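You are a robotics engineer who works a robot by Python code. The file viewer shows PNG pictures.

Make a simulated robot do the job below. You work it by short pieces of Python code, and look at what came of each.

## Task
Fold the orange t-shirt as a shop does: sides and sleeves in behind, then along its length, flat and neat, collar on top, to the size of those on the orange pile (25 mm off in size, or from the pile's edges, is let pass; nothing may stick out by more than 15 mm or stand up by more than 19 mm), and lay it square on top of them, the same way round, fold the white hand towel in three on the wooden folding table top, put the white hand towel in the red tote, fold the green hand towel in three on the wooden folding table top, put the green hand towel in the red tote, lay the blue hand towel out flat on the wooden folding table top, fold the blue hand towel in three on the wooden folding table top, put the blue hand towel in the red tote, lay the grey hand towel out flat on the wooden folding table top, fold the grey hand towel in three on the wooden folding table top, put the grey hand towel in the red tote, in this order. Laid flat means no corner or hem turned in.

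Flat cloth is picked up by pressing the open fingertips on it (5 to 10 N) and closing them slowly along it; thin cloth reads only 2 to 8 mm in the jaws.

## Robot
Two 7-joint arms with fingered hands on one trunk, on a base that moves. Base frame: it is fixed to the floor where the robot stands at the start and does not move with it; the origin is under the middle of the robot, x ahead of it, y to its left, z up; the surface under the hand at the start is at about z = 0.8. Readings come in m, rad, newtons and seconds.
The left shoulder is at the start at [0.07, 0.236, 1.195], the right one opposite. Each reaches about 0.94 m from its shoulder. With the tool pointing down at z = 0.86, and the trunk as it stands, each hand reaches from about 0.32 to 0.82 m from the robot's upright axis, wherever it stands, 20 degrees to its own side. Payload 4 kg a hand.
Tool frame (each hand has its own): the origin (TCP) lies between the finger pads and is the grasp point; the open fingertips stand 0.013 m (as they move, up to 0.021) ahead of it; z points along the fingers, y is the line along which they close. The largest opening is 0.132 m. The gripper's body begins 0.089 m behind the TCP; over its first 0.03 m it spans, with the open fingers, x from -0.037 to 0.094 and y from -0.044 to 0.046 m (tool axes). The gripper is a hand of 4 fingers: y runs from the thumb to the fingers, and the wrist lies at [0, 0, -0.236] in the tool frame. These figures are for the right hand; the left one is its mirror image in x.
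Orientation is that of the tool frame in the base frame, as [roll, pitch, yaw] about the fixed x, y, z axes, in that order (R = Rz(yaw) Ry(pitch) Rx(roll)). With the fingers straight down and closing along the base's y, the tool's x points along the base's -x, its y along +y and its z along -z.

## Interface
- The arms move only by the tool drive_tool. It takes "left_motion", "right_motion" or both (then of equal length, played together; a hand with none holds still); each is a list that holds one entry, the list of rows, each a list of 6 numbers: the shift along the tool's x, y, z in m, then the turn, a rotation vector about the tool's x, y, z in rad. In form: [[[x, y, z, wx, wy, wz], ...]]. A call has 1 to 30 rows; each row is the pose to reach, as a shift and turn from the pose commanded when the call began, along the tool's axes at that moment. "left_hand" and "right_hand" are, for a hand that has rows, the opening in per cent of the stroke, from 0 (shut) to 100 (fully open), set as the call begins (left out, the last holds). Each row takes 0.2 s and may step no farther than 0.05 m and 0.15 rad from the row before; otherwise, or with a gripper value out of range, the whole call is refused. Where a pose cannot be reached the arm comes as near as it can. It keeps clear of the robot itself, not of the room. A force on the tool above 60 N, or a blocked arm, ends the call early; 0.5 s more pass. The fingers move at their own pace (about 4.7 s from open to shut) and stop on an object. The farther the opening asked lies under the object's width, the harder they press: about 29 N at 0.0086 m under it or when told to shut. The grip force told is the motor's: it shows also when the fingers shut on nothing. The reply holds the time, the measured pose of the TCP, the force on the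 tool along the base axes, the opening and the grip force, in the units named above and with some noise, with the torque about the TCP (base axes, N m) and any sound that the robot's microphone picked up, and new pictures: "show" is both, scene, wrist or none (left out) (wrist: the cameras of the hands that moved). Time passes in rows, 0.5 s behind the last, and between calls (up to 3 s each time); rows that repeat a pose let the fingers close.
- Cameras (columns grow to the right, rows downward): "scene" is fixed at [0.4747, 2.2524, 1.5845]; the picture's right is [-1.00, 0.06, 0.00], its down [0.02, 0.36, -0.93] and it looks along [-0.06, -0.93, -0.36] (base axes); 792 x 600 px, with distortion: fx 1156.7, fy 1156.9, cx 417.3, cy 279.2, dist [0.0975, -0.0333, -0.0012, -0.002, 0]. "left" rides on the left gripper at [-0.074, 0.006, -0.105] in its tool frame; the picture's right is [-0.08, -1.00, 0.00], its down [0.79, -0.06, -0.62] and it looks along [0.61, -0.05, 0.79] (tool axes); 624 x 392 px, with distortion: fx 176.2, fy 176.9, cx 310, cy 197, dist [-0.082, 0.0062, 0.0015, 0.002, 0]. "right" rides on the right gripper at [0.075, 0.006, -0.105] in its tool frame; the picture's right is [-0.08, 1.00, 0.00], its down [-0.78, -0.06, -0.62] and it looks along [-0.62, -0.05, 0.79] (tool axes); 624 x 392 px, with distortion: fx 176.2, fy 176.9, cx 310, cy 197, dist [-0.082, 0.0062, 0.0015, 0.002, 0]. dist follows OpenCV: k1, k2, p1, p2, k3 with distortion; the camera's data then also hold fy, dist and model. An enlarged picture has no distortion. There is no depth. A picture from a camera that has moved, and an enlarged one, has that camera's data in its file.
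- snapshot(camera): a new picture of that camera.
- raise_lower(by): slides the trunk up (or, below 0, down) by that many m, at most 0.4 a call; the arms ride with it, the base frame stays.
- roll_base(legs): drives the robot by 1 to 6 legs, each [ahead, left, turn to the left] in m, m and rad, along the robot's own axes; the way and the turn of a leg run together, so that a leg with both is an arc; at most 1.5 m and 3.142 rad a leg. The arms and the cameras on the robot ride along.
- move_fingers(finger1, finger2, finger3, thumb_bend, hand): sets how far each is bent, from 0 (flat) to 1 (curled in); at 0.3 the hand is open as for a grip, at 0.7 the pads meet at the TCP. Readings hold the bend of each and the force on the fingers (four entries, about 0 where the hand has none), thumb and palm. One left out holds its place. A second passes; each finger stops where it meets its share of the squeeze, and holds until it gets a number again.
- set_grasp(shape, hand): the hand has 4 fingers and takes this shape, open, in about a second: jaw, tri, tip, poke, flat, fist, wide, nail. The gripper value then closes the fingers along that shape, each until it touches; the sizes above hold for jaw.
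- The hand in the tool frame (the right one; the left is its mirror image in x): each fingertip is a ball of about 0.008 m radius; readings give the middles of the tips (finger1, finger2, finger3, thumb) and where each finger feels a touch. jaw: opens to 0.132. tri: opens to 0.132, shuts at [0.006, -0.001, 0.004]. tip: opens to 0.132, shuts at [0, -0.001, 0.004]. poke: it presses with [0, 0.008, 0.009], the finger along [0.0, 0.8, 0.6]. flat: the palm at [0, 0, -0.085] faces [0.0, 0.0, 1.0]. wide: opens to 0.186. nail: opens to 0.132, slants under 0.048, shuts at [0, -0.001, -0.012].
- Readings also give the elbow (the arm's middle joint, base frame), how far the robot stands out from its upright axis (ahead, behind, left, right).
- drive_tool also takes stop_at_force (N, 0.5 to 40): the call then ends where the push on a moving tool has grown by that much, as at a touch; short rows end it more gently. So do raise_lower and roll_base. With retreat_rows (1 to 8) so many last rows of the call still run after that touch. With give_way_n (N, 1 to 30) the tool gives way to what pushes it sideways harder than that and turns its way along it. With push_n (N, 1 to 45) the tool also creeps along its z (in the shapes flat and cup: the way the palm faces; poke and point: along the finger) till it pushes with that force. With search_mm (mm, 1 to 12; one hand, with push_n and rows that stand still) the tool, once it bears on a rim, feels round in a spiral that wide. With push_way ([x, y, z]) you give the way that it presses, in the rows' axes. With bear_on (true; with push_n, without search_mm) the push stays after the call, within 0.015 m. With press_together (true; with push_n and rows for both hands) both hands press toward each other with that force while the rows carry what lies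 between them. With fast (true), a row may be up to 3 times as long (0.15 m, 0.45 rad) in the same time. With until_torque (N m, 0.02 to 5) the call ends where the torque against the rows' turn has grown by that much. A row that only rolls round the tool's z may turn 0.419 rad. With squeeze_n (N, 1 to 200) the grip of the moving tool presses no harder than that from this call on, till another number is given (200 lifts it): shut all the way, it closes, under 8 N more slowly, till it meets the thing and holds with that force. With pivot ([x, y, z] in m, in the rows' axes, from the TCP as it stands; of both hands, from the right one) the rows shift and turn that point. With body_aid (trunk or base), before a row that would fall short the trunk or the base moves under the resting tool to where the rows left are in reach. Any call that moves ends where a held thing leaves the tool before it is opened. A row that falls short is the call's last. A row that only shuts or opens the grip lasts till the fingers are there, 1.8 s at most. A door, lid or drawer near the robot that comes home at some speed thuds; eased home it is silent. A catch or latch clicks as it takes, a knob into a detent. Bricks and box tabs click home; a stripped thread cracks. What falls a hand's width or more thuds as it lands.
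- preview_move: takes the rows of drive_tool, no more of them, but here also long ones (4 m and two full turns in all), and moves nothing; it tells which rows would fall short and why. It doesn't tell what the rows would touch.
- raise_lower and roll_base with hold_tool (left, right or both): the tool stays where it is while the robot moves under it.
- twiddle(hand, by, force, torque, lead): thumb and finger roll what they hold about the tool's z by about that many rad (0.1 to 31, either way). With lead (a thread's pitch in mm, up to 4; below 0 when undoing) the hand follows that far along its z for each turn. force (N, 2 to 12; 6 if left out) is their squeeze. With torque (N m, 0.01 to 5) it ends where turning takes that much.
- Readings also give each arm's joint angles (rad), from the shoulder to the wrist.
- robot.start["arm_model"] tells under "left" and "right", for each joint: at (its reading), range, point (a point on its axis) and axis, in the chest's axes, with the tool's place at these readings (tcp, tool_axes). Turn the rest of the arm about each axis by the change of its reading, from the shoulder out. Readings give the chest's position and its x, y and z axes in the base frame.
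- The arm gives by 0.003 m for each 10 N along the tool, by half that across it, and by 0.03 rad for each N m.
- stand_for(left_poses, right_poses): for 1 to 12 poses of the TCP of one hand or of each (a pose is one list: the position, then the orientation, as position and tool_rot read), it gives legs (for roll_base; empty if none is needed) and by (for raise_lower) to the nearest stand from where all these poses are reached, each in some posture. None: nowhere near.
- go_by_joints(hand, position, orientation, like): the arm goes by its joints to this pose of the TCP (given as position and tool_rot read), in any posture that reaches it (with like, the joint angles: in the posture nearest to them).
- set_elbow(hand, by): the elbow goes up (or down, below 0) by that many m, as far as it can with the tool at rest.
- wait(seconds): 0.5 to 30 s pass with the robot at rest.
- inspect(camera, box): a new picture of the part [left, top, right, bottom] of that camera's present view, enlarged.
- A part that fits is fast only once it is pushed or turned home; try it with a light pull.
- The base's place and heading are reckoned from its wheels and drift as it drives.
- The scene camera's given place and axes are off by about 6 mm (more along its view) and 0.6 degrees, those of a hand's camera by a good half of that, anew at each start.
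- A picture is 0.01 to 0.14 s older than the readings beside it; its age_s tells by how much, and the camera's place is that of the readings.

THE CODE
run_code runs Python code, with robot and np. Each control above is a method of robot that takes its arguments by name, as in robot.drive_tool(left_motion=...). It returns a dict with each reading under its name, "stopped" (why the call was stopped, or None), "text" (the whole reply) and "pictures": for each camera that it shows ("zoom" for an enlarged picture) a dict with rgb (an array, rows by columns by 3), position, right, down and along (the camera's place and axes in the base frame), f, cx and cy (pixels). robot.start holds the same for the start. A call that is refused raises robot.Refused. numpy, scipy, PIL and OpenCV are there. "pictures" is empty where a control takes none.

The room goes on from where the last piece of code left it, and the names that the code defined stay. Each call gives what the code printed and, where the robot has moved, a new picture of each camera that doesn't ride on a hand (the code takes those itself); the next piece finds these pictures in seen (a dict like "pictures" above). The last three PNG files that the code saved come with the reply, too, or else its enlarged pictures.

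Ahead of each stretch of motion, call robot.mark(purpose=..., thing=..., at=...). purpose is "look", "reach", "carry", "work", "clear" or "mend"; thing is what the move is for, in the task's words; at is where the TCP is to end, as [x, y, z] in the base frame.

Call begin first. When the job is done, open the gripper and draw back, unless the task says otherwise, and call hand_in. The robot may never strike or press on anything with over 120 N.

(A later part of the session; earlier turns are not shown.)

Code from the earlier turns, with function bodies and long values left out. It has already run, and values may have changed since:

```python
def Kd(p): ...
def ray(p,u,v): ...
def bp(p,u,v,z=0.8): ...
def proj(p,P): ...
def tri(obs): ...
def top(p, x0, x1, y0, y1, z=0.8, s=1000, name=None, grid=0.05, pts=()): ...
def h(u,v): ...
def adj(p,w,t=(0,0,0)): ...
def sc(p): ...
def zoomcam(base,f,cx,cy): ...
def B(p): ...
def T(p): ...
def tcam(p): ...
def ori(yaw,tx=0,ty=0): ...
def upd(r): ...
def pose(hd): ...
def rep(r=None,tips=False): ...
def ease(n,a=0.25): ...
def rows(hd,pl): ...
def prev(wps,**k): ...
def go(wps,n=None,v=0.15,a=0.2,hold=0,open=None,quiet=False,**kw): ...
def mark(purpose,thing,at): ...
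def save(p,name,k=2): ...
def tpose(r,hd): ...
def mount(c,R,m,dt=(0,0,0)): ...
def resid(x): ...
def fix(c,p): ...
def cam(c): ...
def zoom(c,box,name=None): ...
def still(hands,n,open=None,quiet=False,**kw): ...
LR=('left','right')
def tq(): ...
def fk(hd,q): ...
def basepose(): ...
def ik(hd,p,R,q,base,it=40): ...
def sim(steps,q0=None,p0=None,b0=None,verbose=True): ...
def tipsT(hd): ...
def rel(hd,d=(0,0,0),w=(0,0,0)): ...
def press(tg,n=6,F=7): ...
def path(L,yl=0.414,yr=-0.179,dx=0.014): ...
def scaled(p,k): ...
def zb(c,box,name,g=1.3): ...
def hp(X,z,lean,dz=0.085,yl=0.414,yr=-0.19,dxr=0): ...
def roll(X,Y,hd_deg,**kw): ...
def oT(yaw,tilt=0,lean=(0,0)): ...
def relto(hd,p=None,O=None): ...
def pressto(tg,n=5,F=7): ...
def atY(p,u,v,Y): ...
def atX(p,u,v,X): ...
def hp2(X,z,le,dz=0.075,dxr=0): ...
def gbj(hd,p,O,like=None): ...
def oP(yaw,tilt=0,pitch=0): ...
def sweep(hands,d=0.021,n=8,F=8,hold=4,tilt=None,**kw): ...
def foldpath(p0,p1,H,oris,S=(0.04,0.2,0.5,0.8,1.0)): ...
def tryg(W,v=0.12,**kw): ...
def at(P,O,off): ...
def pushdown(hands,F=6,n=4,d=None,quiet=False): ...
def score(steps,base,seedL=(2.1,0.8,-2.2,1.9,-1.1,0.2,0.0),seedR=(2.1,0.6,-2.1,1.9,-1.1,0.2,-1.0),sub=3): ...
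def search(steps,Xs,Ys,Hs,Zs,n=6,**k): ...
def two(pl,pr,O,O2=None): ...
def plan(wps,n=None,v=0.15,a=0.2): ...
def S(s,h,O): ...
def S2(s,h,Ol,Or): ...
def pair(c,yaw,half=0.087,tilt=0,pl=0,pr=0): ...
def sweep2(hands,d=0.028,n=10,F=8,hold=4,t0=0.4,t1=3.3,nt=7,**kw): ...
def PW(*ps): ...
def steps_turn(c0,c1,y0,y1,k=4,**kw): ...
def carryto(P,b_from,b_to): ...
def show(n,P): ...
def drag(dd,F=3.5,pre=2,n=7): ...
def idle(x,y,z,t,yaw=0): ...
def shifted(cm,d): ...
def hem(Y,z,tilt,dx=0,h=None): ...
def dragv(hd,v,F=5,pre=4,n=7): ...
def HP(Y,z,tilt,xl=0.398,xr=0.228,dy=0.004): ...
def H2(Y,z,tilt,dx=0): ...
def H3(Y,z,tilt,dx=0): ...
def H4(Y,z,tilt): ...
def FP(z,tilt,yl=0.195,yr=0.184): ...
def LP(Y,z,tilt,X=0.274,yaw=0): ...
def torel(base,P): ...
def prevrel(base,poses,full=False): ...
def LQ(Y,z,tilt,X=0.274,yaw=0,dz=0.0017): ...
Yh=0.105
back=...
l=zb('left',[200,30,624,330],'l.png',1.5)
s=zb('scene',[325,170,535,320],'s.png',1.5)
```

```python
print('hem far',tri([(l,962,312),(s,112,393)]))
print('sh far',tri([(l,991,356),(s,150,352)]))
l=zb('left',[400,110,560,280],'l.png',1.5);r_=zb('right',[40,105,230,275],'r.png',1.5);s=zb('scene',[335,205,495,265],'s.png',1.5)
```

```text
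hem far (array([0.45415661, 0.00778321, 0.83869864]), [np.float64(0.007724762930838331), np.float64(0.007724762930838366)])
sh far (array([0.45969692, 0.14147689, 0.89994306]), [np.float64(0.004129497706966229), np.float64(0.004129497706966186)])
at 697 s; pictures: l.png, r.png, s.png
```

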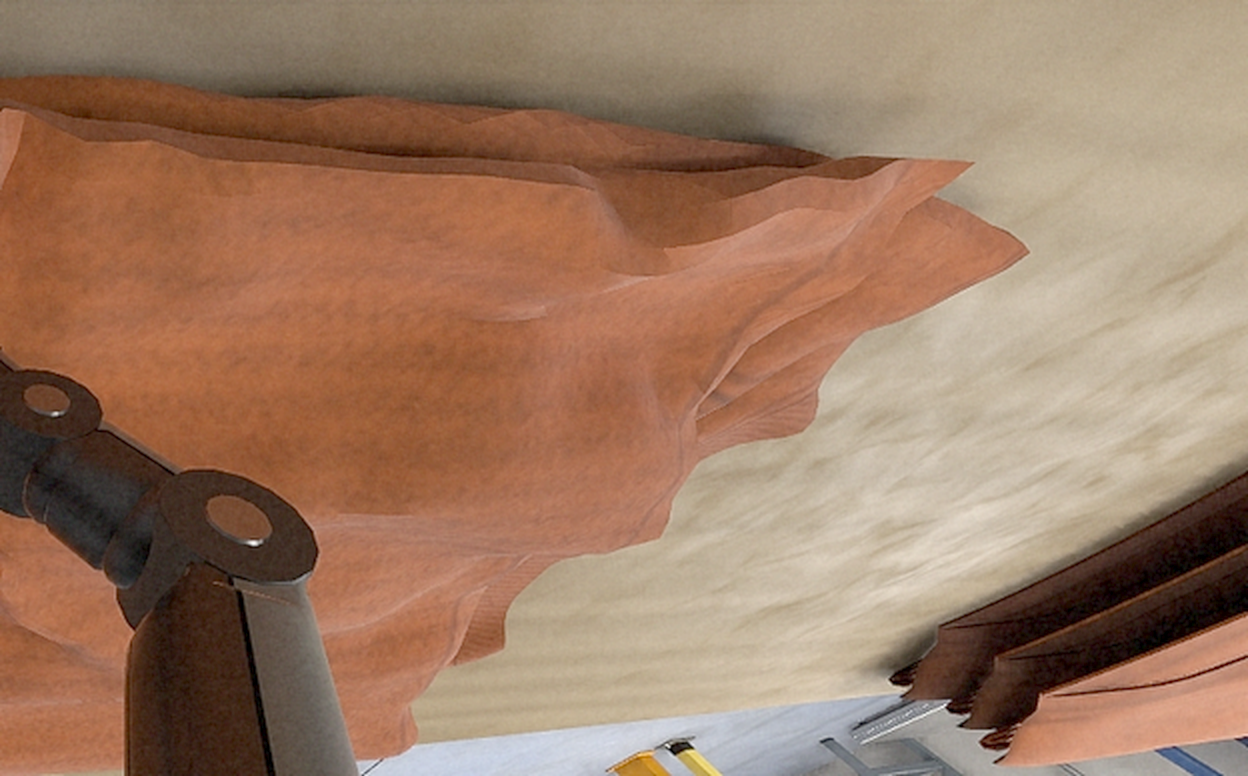

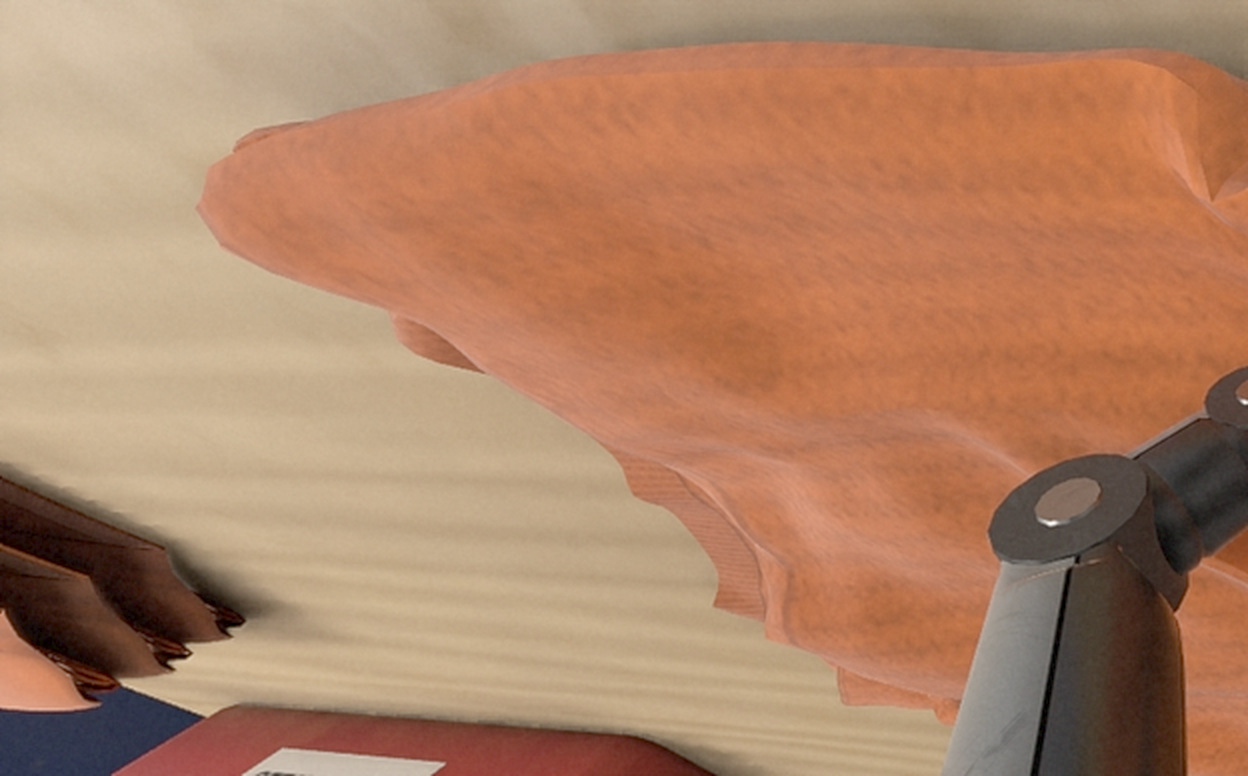

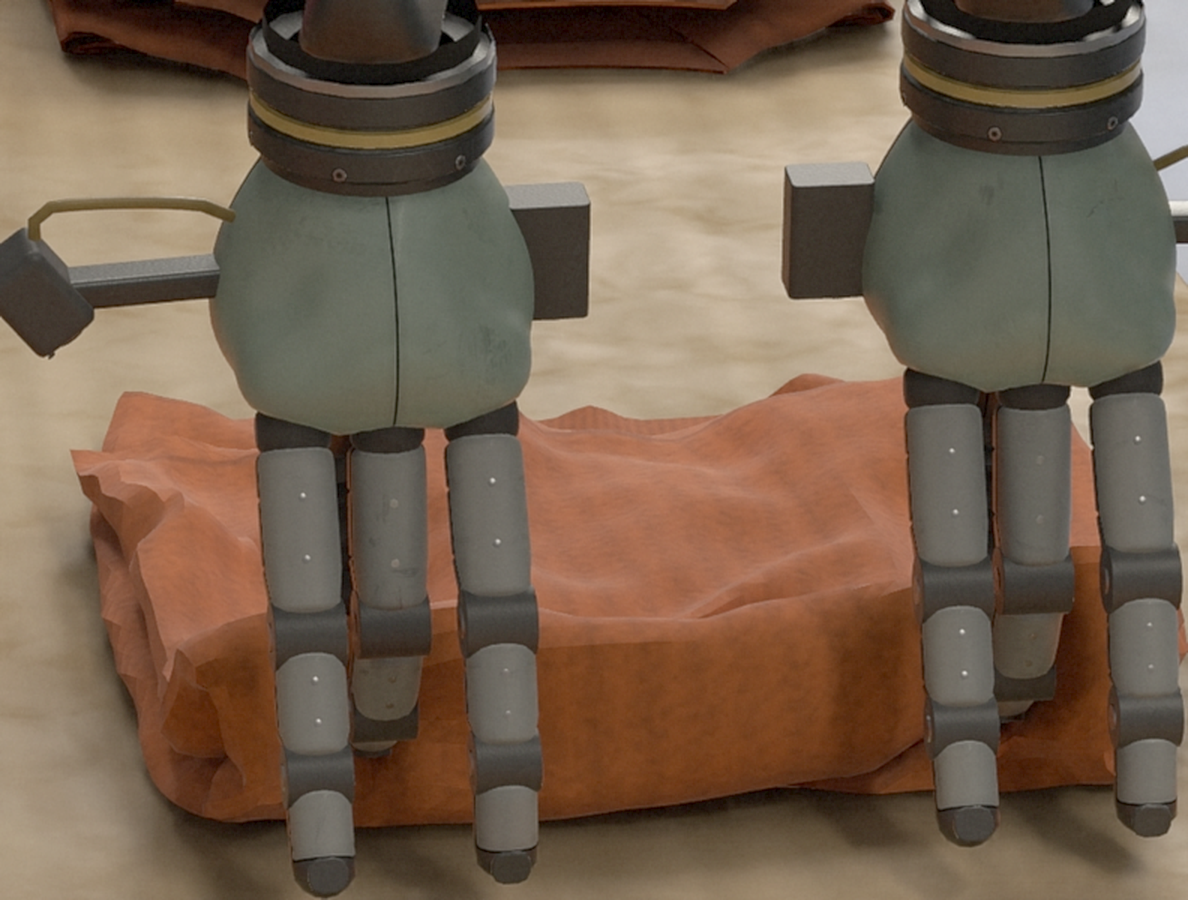

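```python
rep()
print('far collar tip',tri([(l,815,428),(r_,714,606)]),bp(l,815,428,0.804),bp(r_,714,606,0.804))
print('far shoulder',tri([(l,1028,253),(r_,838,668)]),tri([(l,1028,253),(r_,843,705)]))
print('hem far corner',tri([(l,974,163),(r_,938,718)]))
print('near tip',tri([(l,503,648),(r_,392,312)]),bp(l,503,648,0.804))
print('near hem',tri([(l,415,740),(r_,197,208)]))
print('bump',tri([(l,662,538),(r_,632,495)]),tri([(l,662,538),(r_,765,637)]))
```

```text
t 689.1 stopped None base [-0.0935, 0.2825, -0.675] chest z 1.2776
  left [0.3967 0.2074 0.8341] z [-0.   -0.12 -0.99] y [ 0.01  0.99 -0.12] F [0.2 0.7 0.9] w 0.0086 g 29.3 ff [0.0, 0.0, 0.0, 0.0, 0.0, 0.0] q [ 1.63  1.06 -2.15  2.2  -0.99 -0.31 -1.35] elb [0.49 0.48 1.27]
  right [0.2374 0.1998 0.8301] z [ 0.   -0.12 -0.99] y [ 0.02  0.99 -0.12] F [0.1 0.5 0.7] w 0.0088 g 28.6 ff [0.1, 0.1, 0.0, 0.0, 0.0, 0.0] q [ 1.4  -0.4  -1.9   1.64 -1.44 -0.21  1.31] elb [ 0.15 -0.02  1.22]
far collar tip (array([ 0.3573585 , -0.10019984,  0.81884932]), [np.float64(0.0007972916961143108), np.float64(0.000797291696114162)]) [ 0.34367684 -0.13935907  0.804     ] [ 0.38282151 -0.14401946  0.804     ]
far shoulder (array([ 0.41878545, -0.09571044,  0.81496163]), [np.float64(0.003243231001347545), np.float64(0.003243231001347723)]) (array([ 0.42194877, -0.07840091,  0.82627686]), [np.float64(0.0015190496842291386), np.float64(0.0015190496842292262)])
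hem far corner (array([ 0.44118936, -0.0439476 ,  0.82020965]), [np.float64(0.0019294270266398273), np.float64(0.0019294270266398737)])
near tip (array([ 0.22323882, -0.08791418,  0.81522443]), [np.float64(2.4463475802827208e-05), np.float64(2.4463475802774112e-05)]) [ 0.20013206 -0.11752186  0.804     ]
near hem (array([ 0.18855361, -0.04641438,  0.83728345]), [np.float64(0.0007839205885779136), np.float64(0.0007839205885776708)])
bump (array([ 0.30106982, -0.09545889,  0.81365194]), [np.float64(0.0034029173817461443), np.float64(0.003402917381746173)]) (array([ 0.3364583 , -0.02938593,  0.84239477]), [np.float64(0.0009439572903586744), np.float64(0.0009439572903586534)])
at 697 s; pictures: none, as the robot has not moved
```

```python
mark('mend','orange t-shirt, hem',(0.313,0.02,0.95))
seq=[LQ(0.203,0.832,7,0.316,-1)]*2+[LQ(0.203,0.836,6,0.316,-1),LQ(0.203,0.845,5,0.316,-1),LQ(0.202,0.862,4,0.316,-1),LQ(0.198,0.885,3,0.316,-1),LQ(0.185,0.908,2,0.316,-1),LQ(0.16,0.928,1,0.316,-1),LQ(0.125,0.945,0,0.316,-1),LQ(0.09,0.956,0,0.316,-1),LQ(0.06,0.962,0,0.316,-1),LQ(0.04,0.964,0,0.316,-1),LQ(0.035,0.964,0,0.316,-1)]
A={h+'_motion':[[relto(h,*q[h]) for q in seq]] for h in LR}
upd(robot.drive_tool(**A,left_hand=38,right_hand=38));rep()
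l=zb('left',[140,50,470,260],'l.png',1.5);r_=zb('right',[160,45,490,255],'r.png',1.5);s=zb('scene',[325,170,535,320],'s.png',1.5)
```

```text
t 700.6 stopped None base [-0.0935, 0.2825, -0.675] chest z 1.2778
  left [0.3951 0.0385 0.9662] z [-0.  0. -1.] y [0.02 1.   0.  ] F [0.1 0.4 1. ] w 0.0517 g 0.1 ff [0.0, 0.0, 0.1, 0.0, 0.0, 0.0] q [ 1.89  0.52 -2.    1.86 -1.24  0.19 -1.08] elb [0.47 0.3  1.37]
  right [0.2358 0.0301 0.9622] z [-0.  0. -1.] y [0.02 1.   0.  ] F [0.2 0.5 0.1] w 0.051 g 0.0 ff [0.0, 0.0, 0.1, 0.0, 0.0, 0.0] q [ 1.89  0.1  -1.9   1.97 -1.18  0.18  1.1 ] elb [ 0.06 -0.16  1.38]
at 701 s; pictures: scene, l.png, r.png, s.png
```

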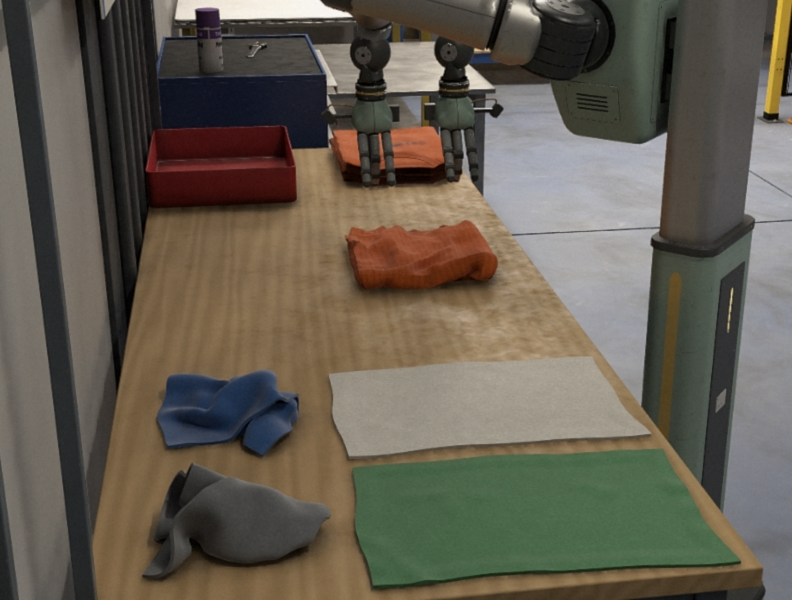

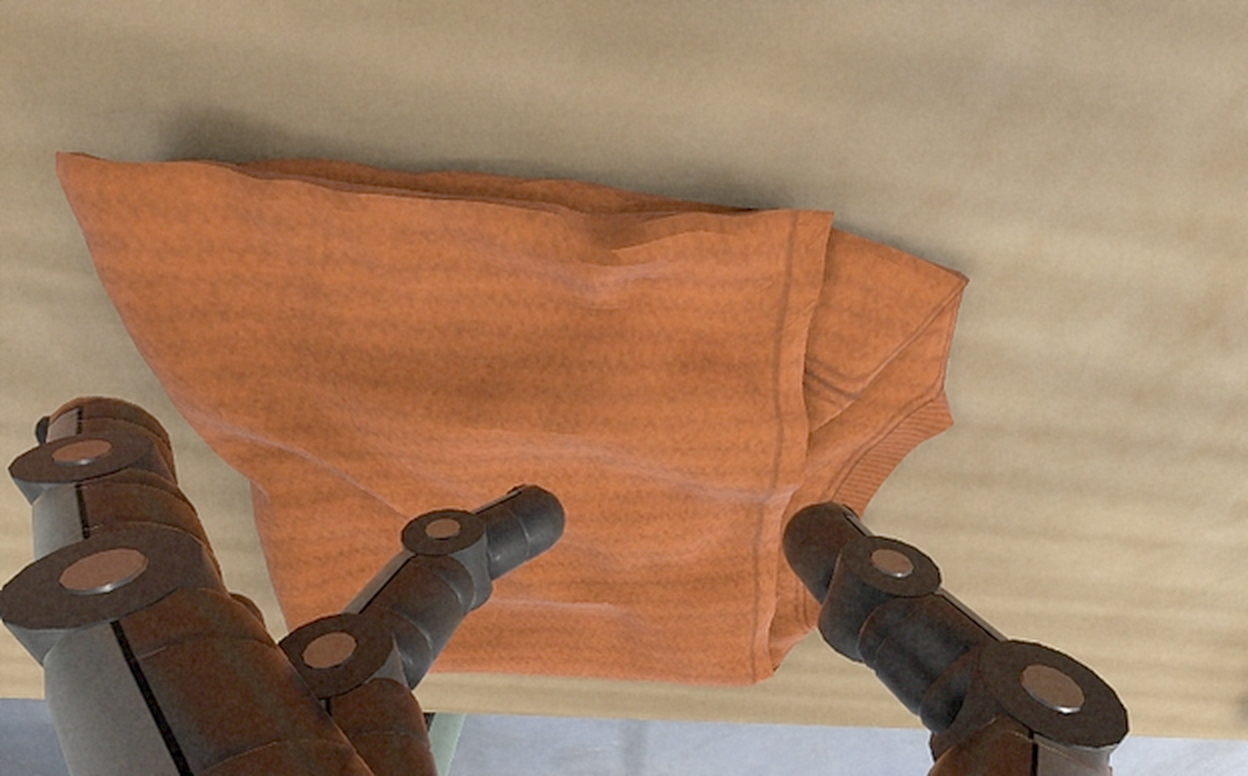

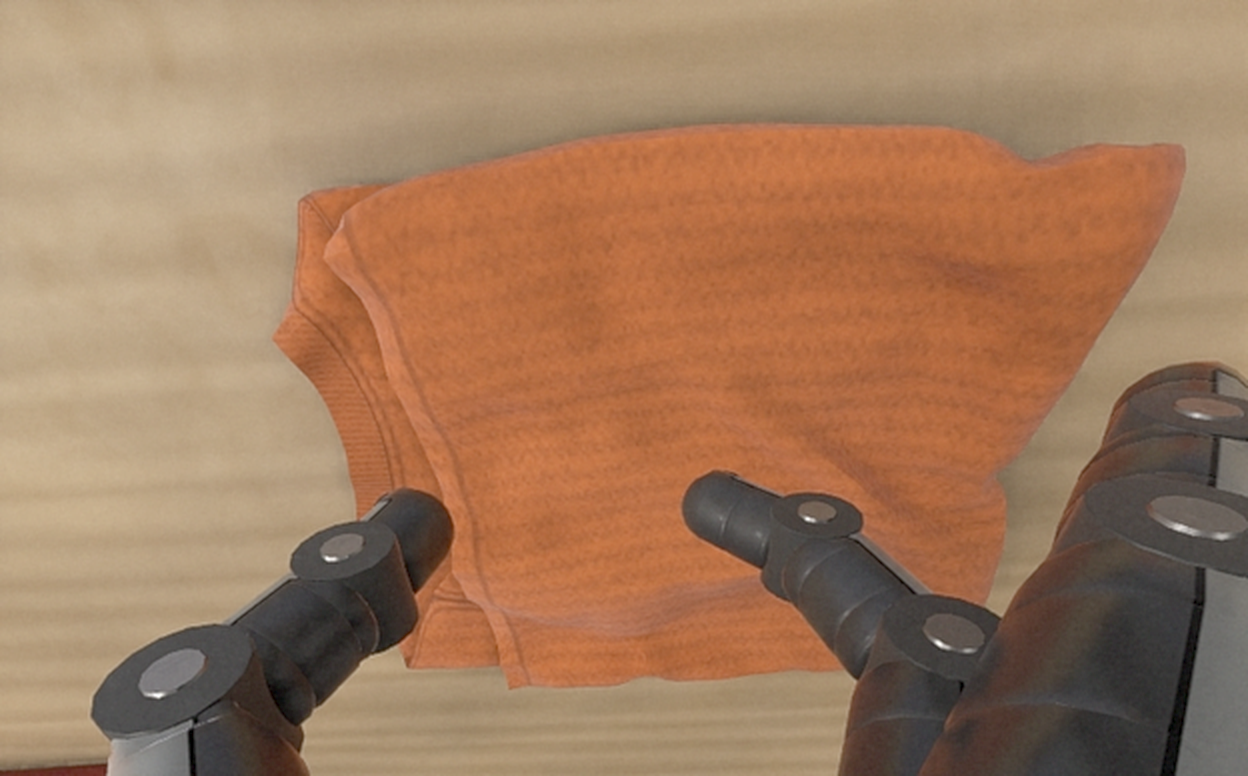

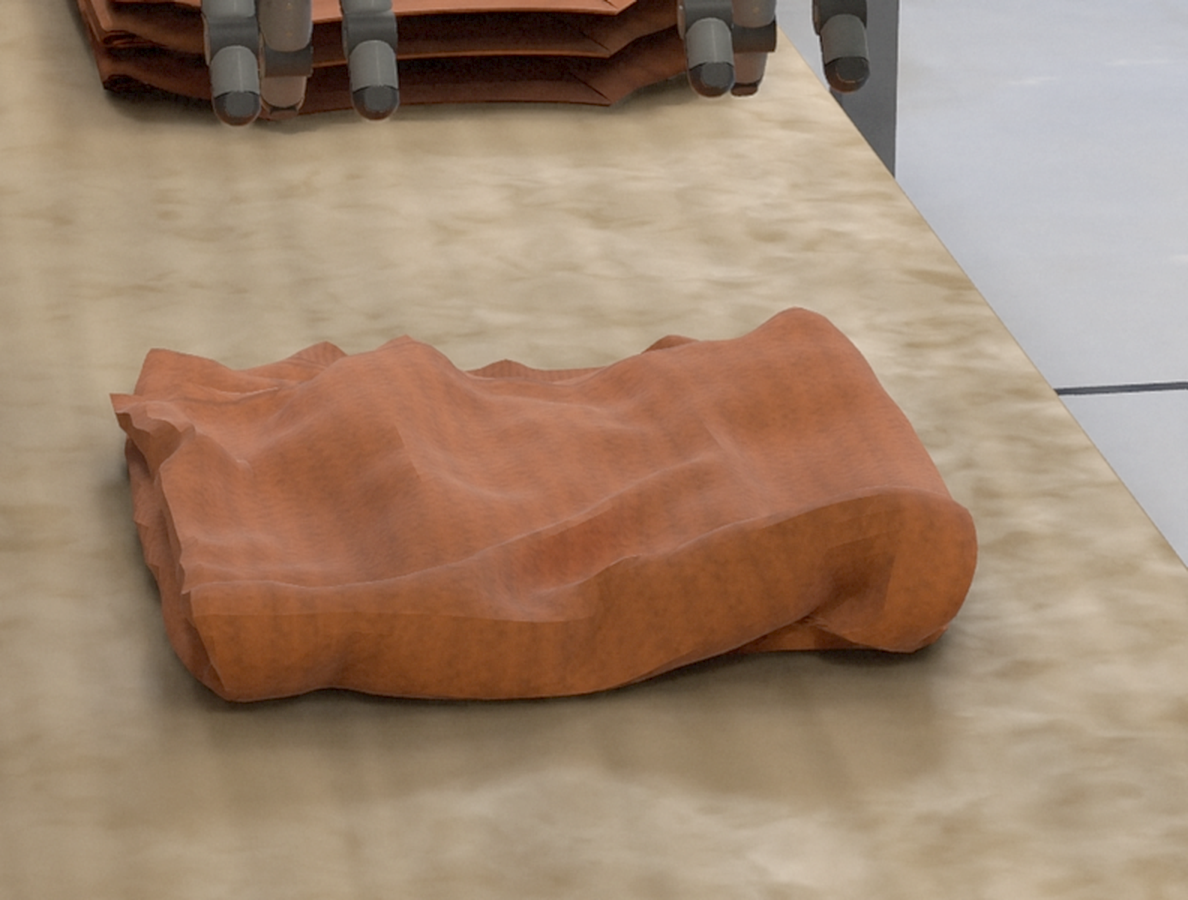

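```python
top(l,0.12,0.50,-0.20,0.32,0.812,2000,'a.png');top(r_,0.12,0.50,-0.20,0.32,0.812,2000,'b.png')
print('hem far',tri([(l,833,212),(r_,510,688)]),'hem near',tri([(l,768,680),(r_,343,215)]),tri([(l,772,655),(r_,324,255)]))
print('sh far',tri([(l,969,280),(r_,407,667)]),'tips',bp(l,953,426,0.805),bp(r_,274,338,0.805),'near sh',bp(r_,300,202,0.81))
print('fold corners',tri([(l,57,153),(s,190,600)]),tri([(r_,1184,148),(s,975,540)]),'notch',tri([(l,250,480),(r_,998,478)]))
```

```text
hem far (array([ 0.44683433, -0.02454556,  0.82491591]), [np.float64(0.002255687616505274), np.float64(0.002255687616505278)]) hem near (array([ 0.1826109 , -0.0456235 ,  0.83075968]), [np.float64(6.787173703090063e-05), np.float64(6.787173703093323e-05)]) (array([ 0.19485742, -0.05370202,  0.82197495]), [np.float64(0.006186514569553836), np.float64(0.006186514569553701)])
sh far (array([ 0.42582345, -0.08887245,  0.81986166]), [np.float64(0.0024733388159999957), np.float64(0.0024733388160000317)]) tips [ 0.35582264 -0.11382063  0.805     ] [ 0.22629053 -0.10126938  0.805     ] near sh [ 0.17800823 -0.06787448  0.81      ]
fold corners (array([0.455027  , 0.24016851, 0.84507568]), [np.float64(0.005043167474010318), np.float64(0.005043167474010194)]) (array([0.19430897, 0.22762341, 0.84675825]), [np.float64(0.004731170753432104), np.float64(0.004731170753432158)]) notch (array([0.31794027, 0.23612531, 0.82620679]), [np.float64(0.003546665017511059), np.float64(0.0035466650175110374)])
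at 701 s; pictures: a.png, b.png
```

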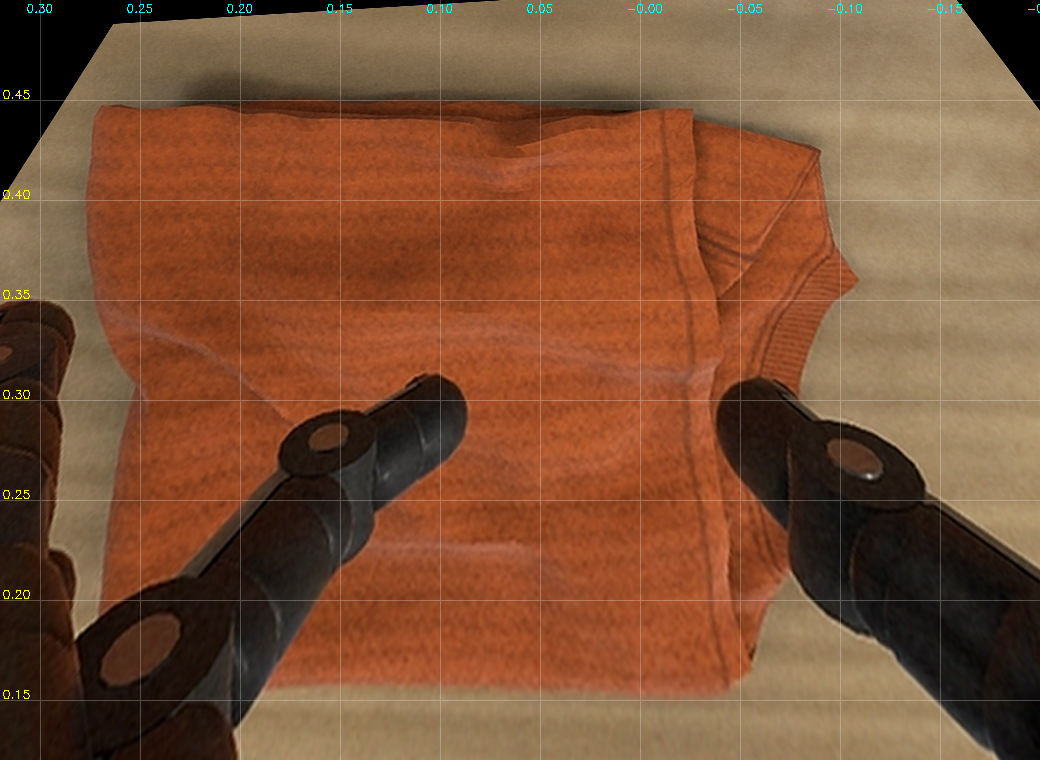

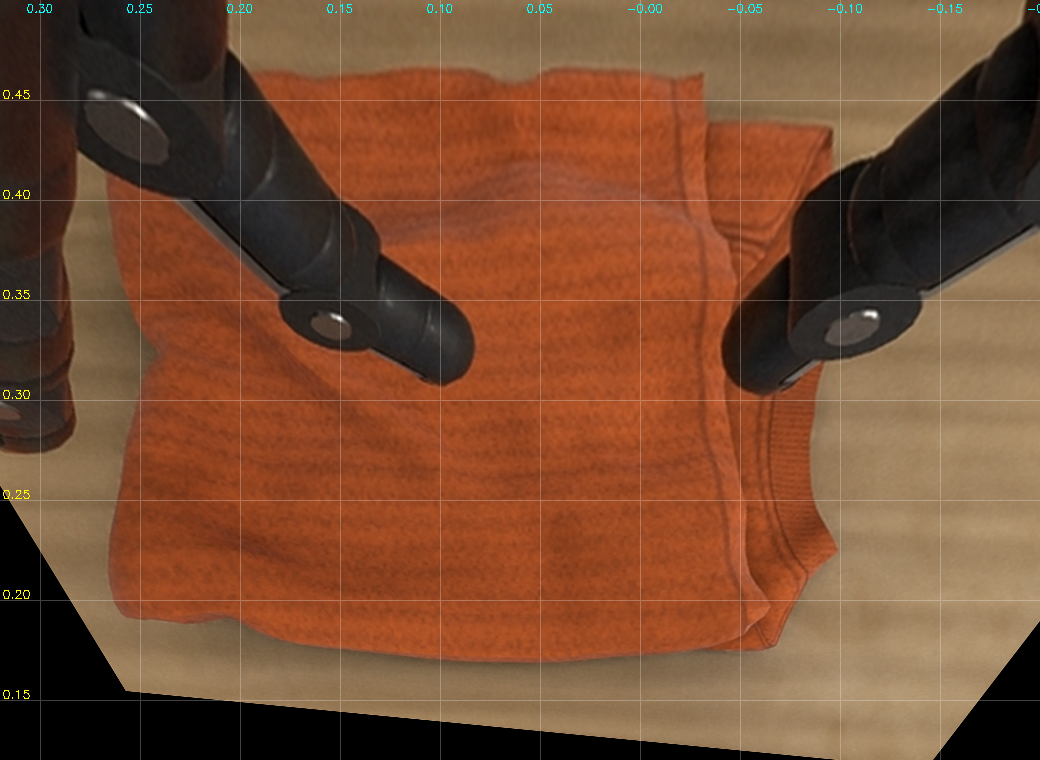

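```python
mark('mend','orange t-shirt, hem',(0.398,-0.014,0.825))
tryg({'left':[((0.397,-0.005,0.91),oP(0,2)),((0.398,-0.014,0.862),oP(0,2.5))]},v=0.12,open=37,hold=1);print(tipsT('left').round(3))
l0=l;l=zb('left',[215,90,405,230],'l.png',1.5)
print(tri([(l0,833,212),(l,*[0,0])]) if 0 else '')
top(l,0.33,0.47,-0.09,0.05,0.822,5000,'a.png',0.01);r_=zb('right',[230,175,340,250],'r.png',1.5)
```

```text
t 702.5 stopped None base [-0.0935, 0.2825, -0.675] chest z 1.2778
  left [ 0.3985 -0.0141  0.8616] z [ 0.   -0.04 -1.  ] y [-0.    1.   -0.04] F [-0.1  0.3  0.9] w 0.0491 g 0.2 ff [0.0, 0.0, 0.0, 0.1, 0.0, 0.0] q [ 1.67  0.38 -2.06  1.61 -1.08  0.05 -1.14] elb [0.46 0.25 1.3 ]
  right [0.2361 0.0302 0.9625] z [-0. -0. -1.] y [ 0.02  1.   -0.  ] F [-0.   0.7  0. ] w 0.051 g 0.0 ff [0.0, 0.0, 0.0, 0.1, 0.0, 0.0] q [ 1.89  0.1  -1.9   1.97 -1.18  0.18  1.1 ] elb [ 0.06 -0.16  1.38]
[[ 0.421  0.088  0.868]
 [ 0.399  0.017  0.855]
 [ 0.375  0.086  0.868]
 [ 0.398 -0.048  0.86 ]]
at 702 s; pictures: scene, l.png, a.png, r.png
```

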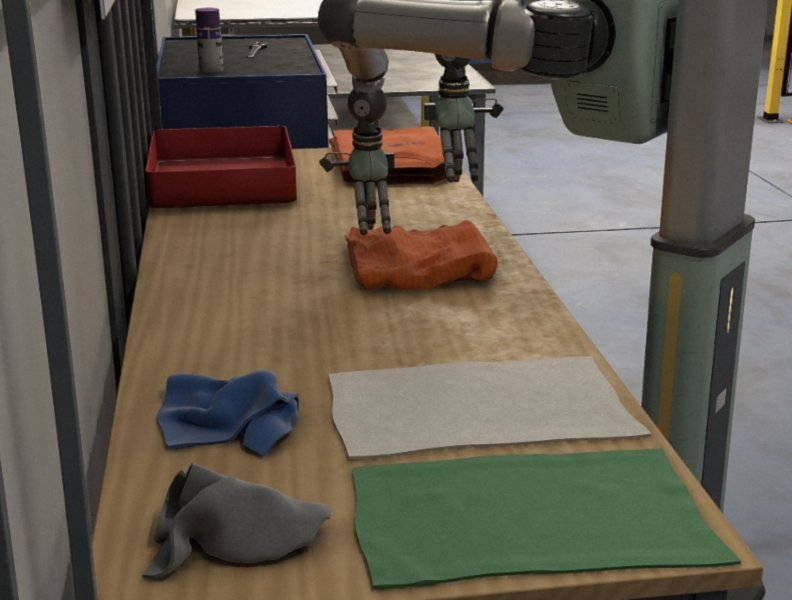

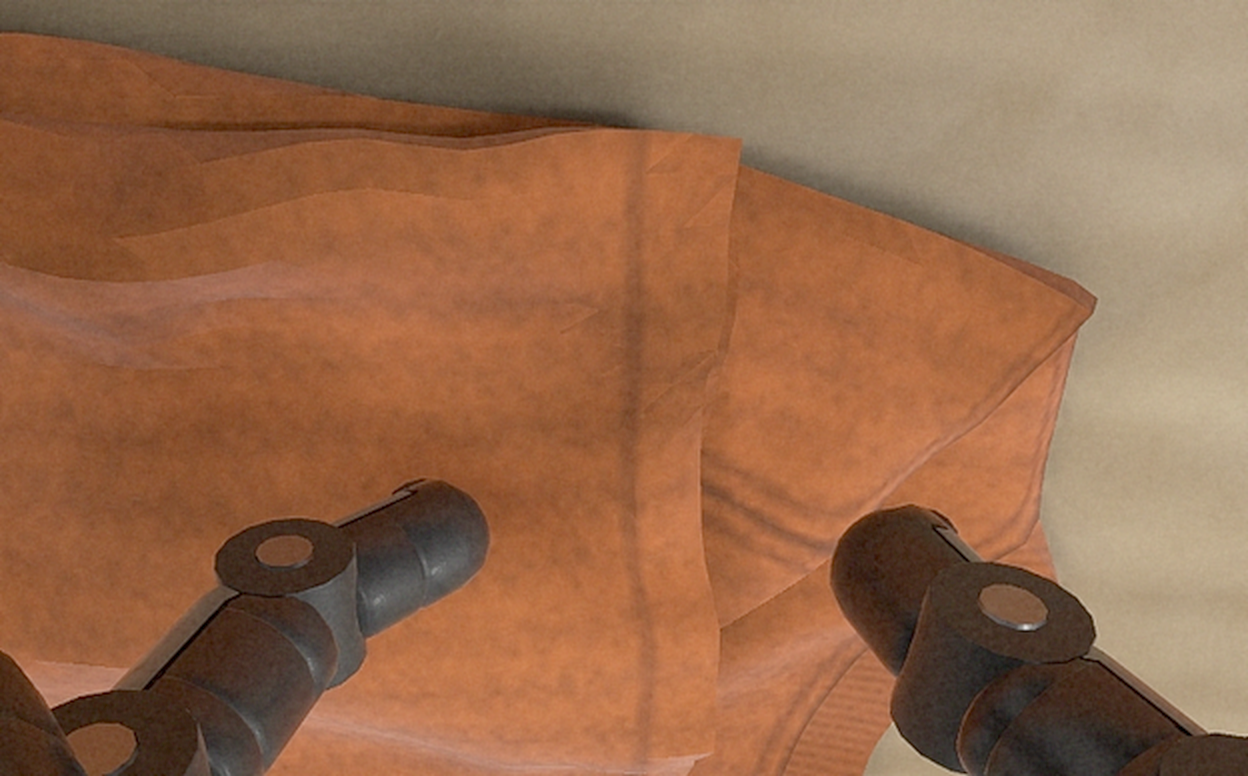

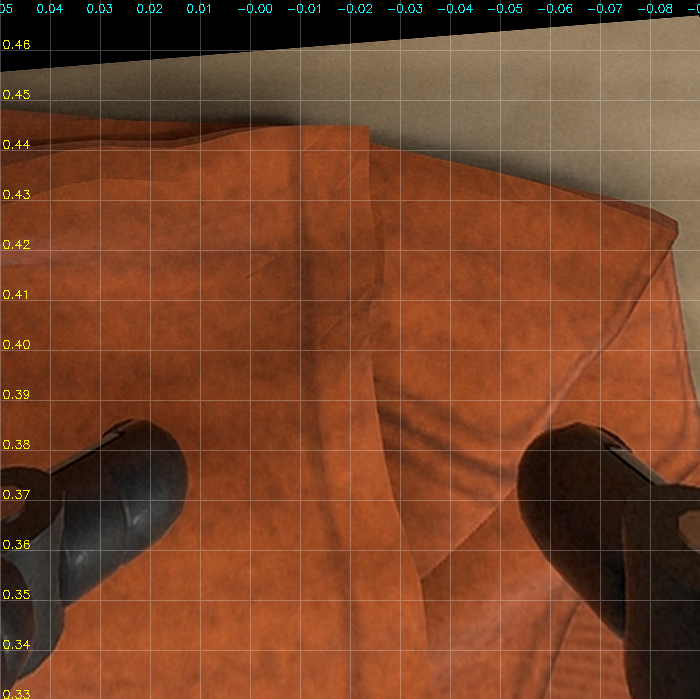

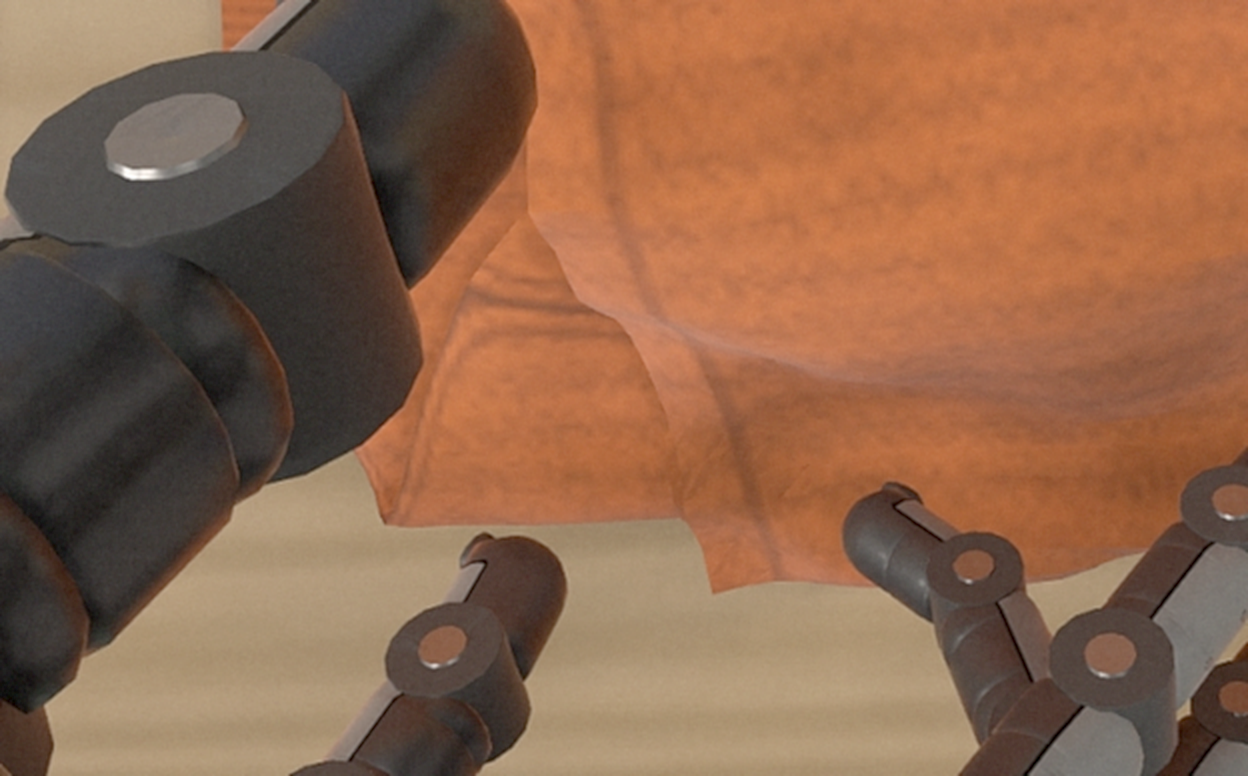

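```python
go({'left':[((0.399,-0.009,0.829),oP(0,4))]},v=0.08,quiet=True)
pressto({'left':(None,oP(0,4))},6,4);print(tipsT('left').round(4))
l=zb('left',[215,110,405,250],'l.png',1.5);r_=zb('right',[230,175,340,250],'r.png',1.5)
```

```text
t 705.3 stopped None base [-0.0935, 0.2825, -0.677] chest z 1.2778
  left [ 0.3988 -0.0092  0.8269] z [ 0.   -0.07 -1.  ] y [-0.    1.   -0.07] F [-0.1 -0.2  2.6] w 0.0488 g 0.1 ff [0.1, 0.0, 0.1, 0.0, 0.0, 0.0] q [ 1.61  0.39 -2.08  1.6  -1.01 -0.01 -1.17] elb [0.46 0.25 1.27]
  right [0.2361 0.0301 0.9624] z [-0. -0. -1.] y [ 0.02  1.   -0.  ] F [-0.   0.8  0. ] w 0.051 g 0.1 ff [0.0, 0.0, 0.0, 0.1, 0.0, 0.1] q [ 1.89  0.1  -1.9   1.97 -1.18  0.18  1.1 ] elb [ 0.06 -0.16  1.38]
   left tool torque [-0.    0.02 -0.03] tool F [ 0.1 -0.4 -2.6]
   right tool torque [ 0.15 -0.03  0.01] tool F [ 0.   0.8 -0. ]
[[ 0.4217  0.0935  0.8307]
 [ 0.3991  0.022   0.8191]
 [ 0.3755  0.0914  0.8306]
 [ 0.3983 -0.0433  0.8267]]
at 706 s; pictures: scene, l.png, r.png
```

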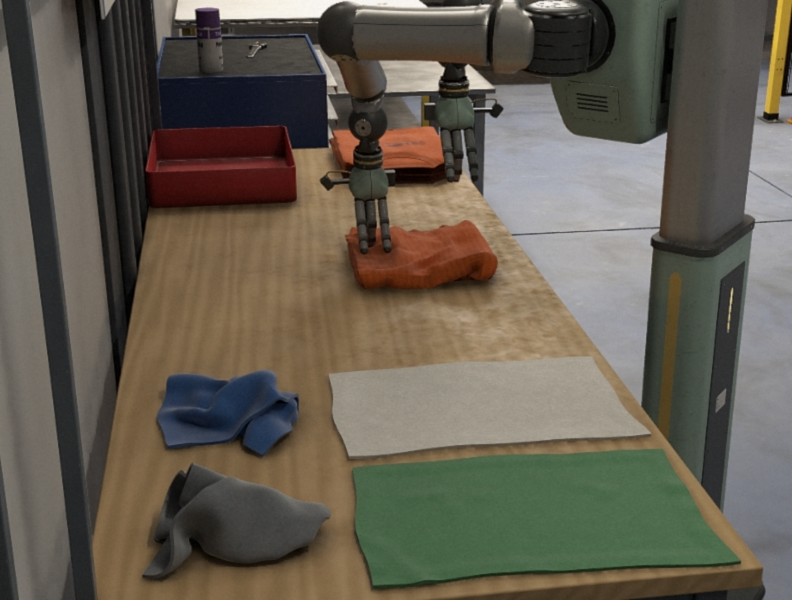

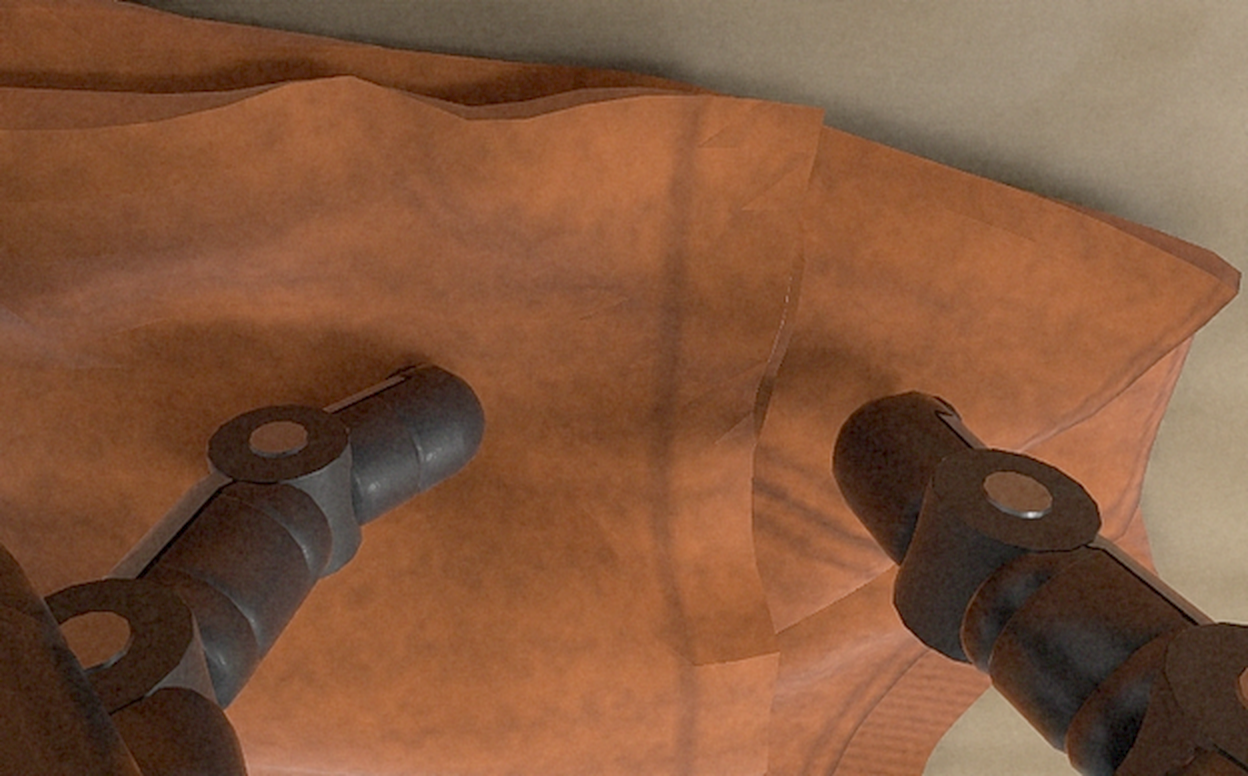

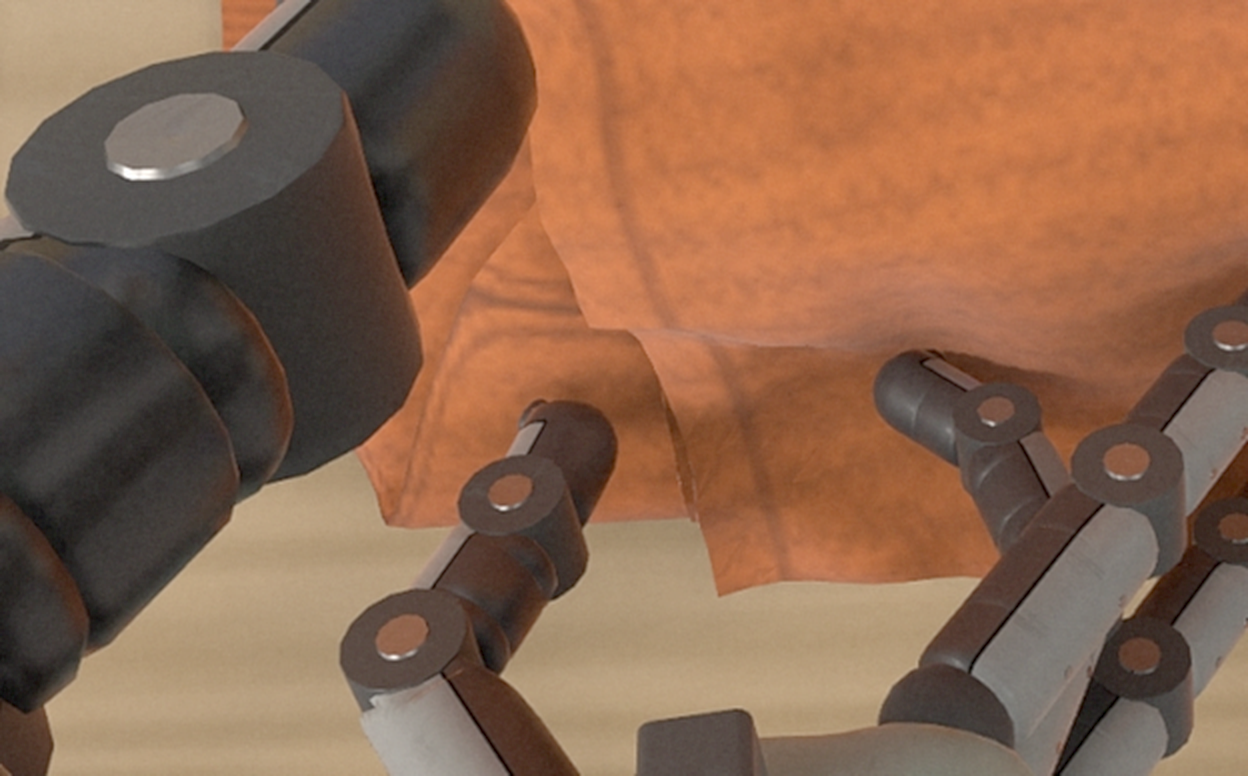

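```python
print('hem kink',tri([(l,757,420),(r_,665,395)]))
print('hem corner',tri([(l,822,110),(r_,720,596)]))
print('bump',tri([(l,778,653),(r_,588,326)]))
print('shoulder corner',tri([(l,1240,278),(r_,387,524)]))
print('seam at hem',tri([(l,756,482),(r_,632,333)]),'seam end',tri([(l,880,553),(r_,470,300)]))
```

```text
hem kink (array([ 0.39814471, -0.02669782,  0.81967383]), [np.float64(0.00260265618268048), np.float64(0.0026026561826804945)])
hem corner (array([ 0.44482321, -0.02324312,  0.82947156]), [np.float64(0.001976733015116369), np.float64(0.0019767330151163947)])
bump (array([ 0.36581621, -0.03264739,  0.8358806 ]), [np.float64(0.0027187543284899435), np.float64(0.0027187543284899972)])
shoulder corner (array([ 0.42477626, -0.08793077,  0.82197318]), [np.float64(0.0022957712103339996), np.float64(0.0022957712103341145)])
seam at hem (array([ 0.38438363, -0.03014387,  0.8168537 ]), [np.float64(0.0032832966713442634), np.float64(0.0032832966713442135)]) seam end (array([ 0.37074815, -0.05540625,  0.81896069]), [np.float64(0.005186286498176537), np.float64(0.005186286498176468)])
at 706 s; pictures: none, as the robot has not moved
```

```python
sweep2(['left'],d=-0.023,n=9,F=4,hold=6,t0=-3.0,t1=-1.5,nt=9)
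l=zb('left',[215,110,405,250],'l.png',1.5);r_=zb('right',[230,175,340,250],'r.png',1.5);s=zb('scene',[330,205,430,280],'s.png',1.5)
```

```text
t 709.2 stopped None base [-0.0935, 0.2825, -0.675] chest z 1.2778
  left [0.3992 0.0141 0.8251] z [ 0.   -0.04 -1.  ] y [-0.    1.   -0.04] F [0.2 0.9 4.8] w 0.0 g 29.0 ff [0.0, 0.0, 0.1, 0.1, 0.0, 0.1] q [ 1.61  0.43 -2.09  1.65 -1.03 -0.02 -1.16] elb [0.47 0.27 1.28]
    tips [[-0.0226, 0.0872, 0.0003], [0.0001, 0.0078, 0.0068], [0.0229, 0.0875, -0.0008], [0.0002, -0.0088, 0.0039]] [0.16, 0.69, 0.15, 0.7]
  right [0.2361 0.0303 0.9625] z [-0. -0. -1.] y [ 0.02  1.   -0.  ] F [ 0.4  0.6 -0.1] w 0.051 g 0.0 ff [0.1, 0.1, 0.1, 0.0, 0.0, 0.0] q [ 1.89  0.1  -1.9   1.97 -1.18  0.18  1.1 ] elb [ 0.06 -0.16  1.38]
    tips [[0.023, 0.1029, -0.0123], [0.0001, 0.0343, 0.0044], [-0.0225, 0.1032, -0.0126], [0.0, -0.0349, 0.0043]] [0.01, 0.55, 0.01, 0.55]
at 712 s; pictures: scene, l.png, r.png, s.png
```

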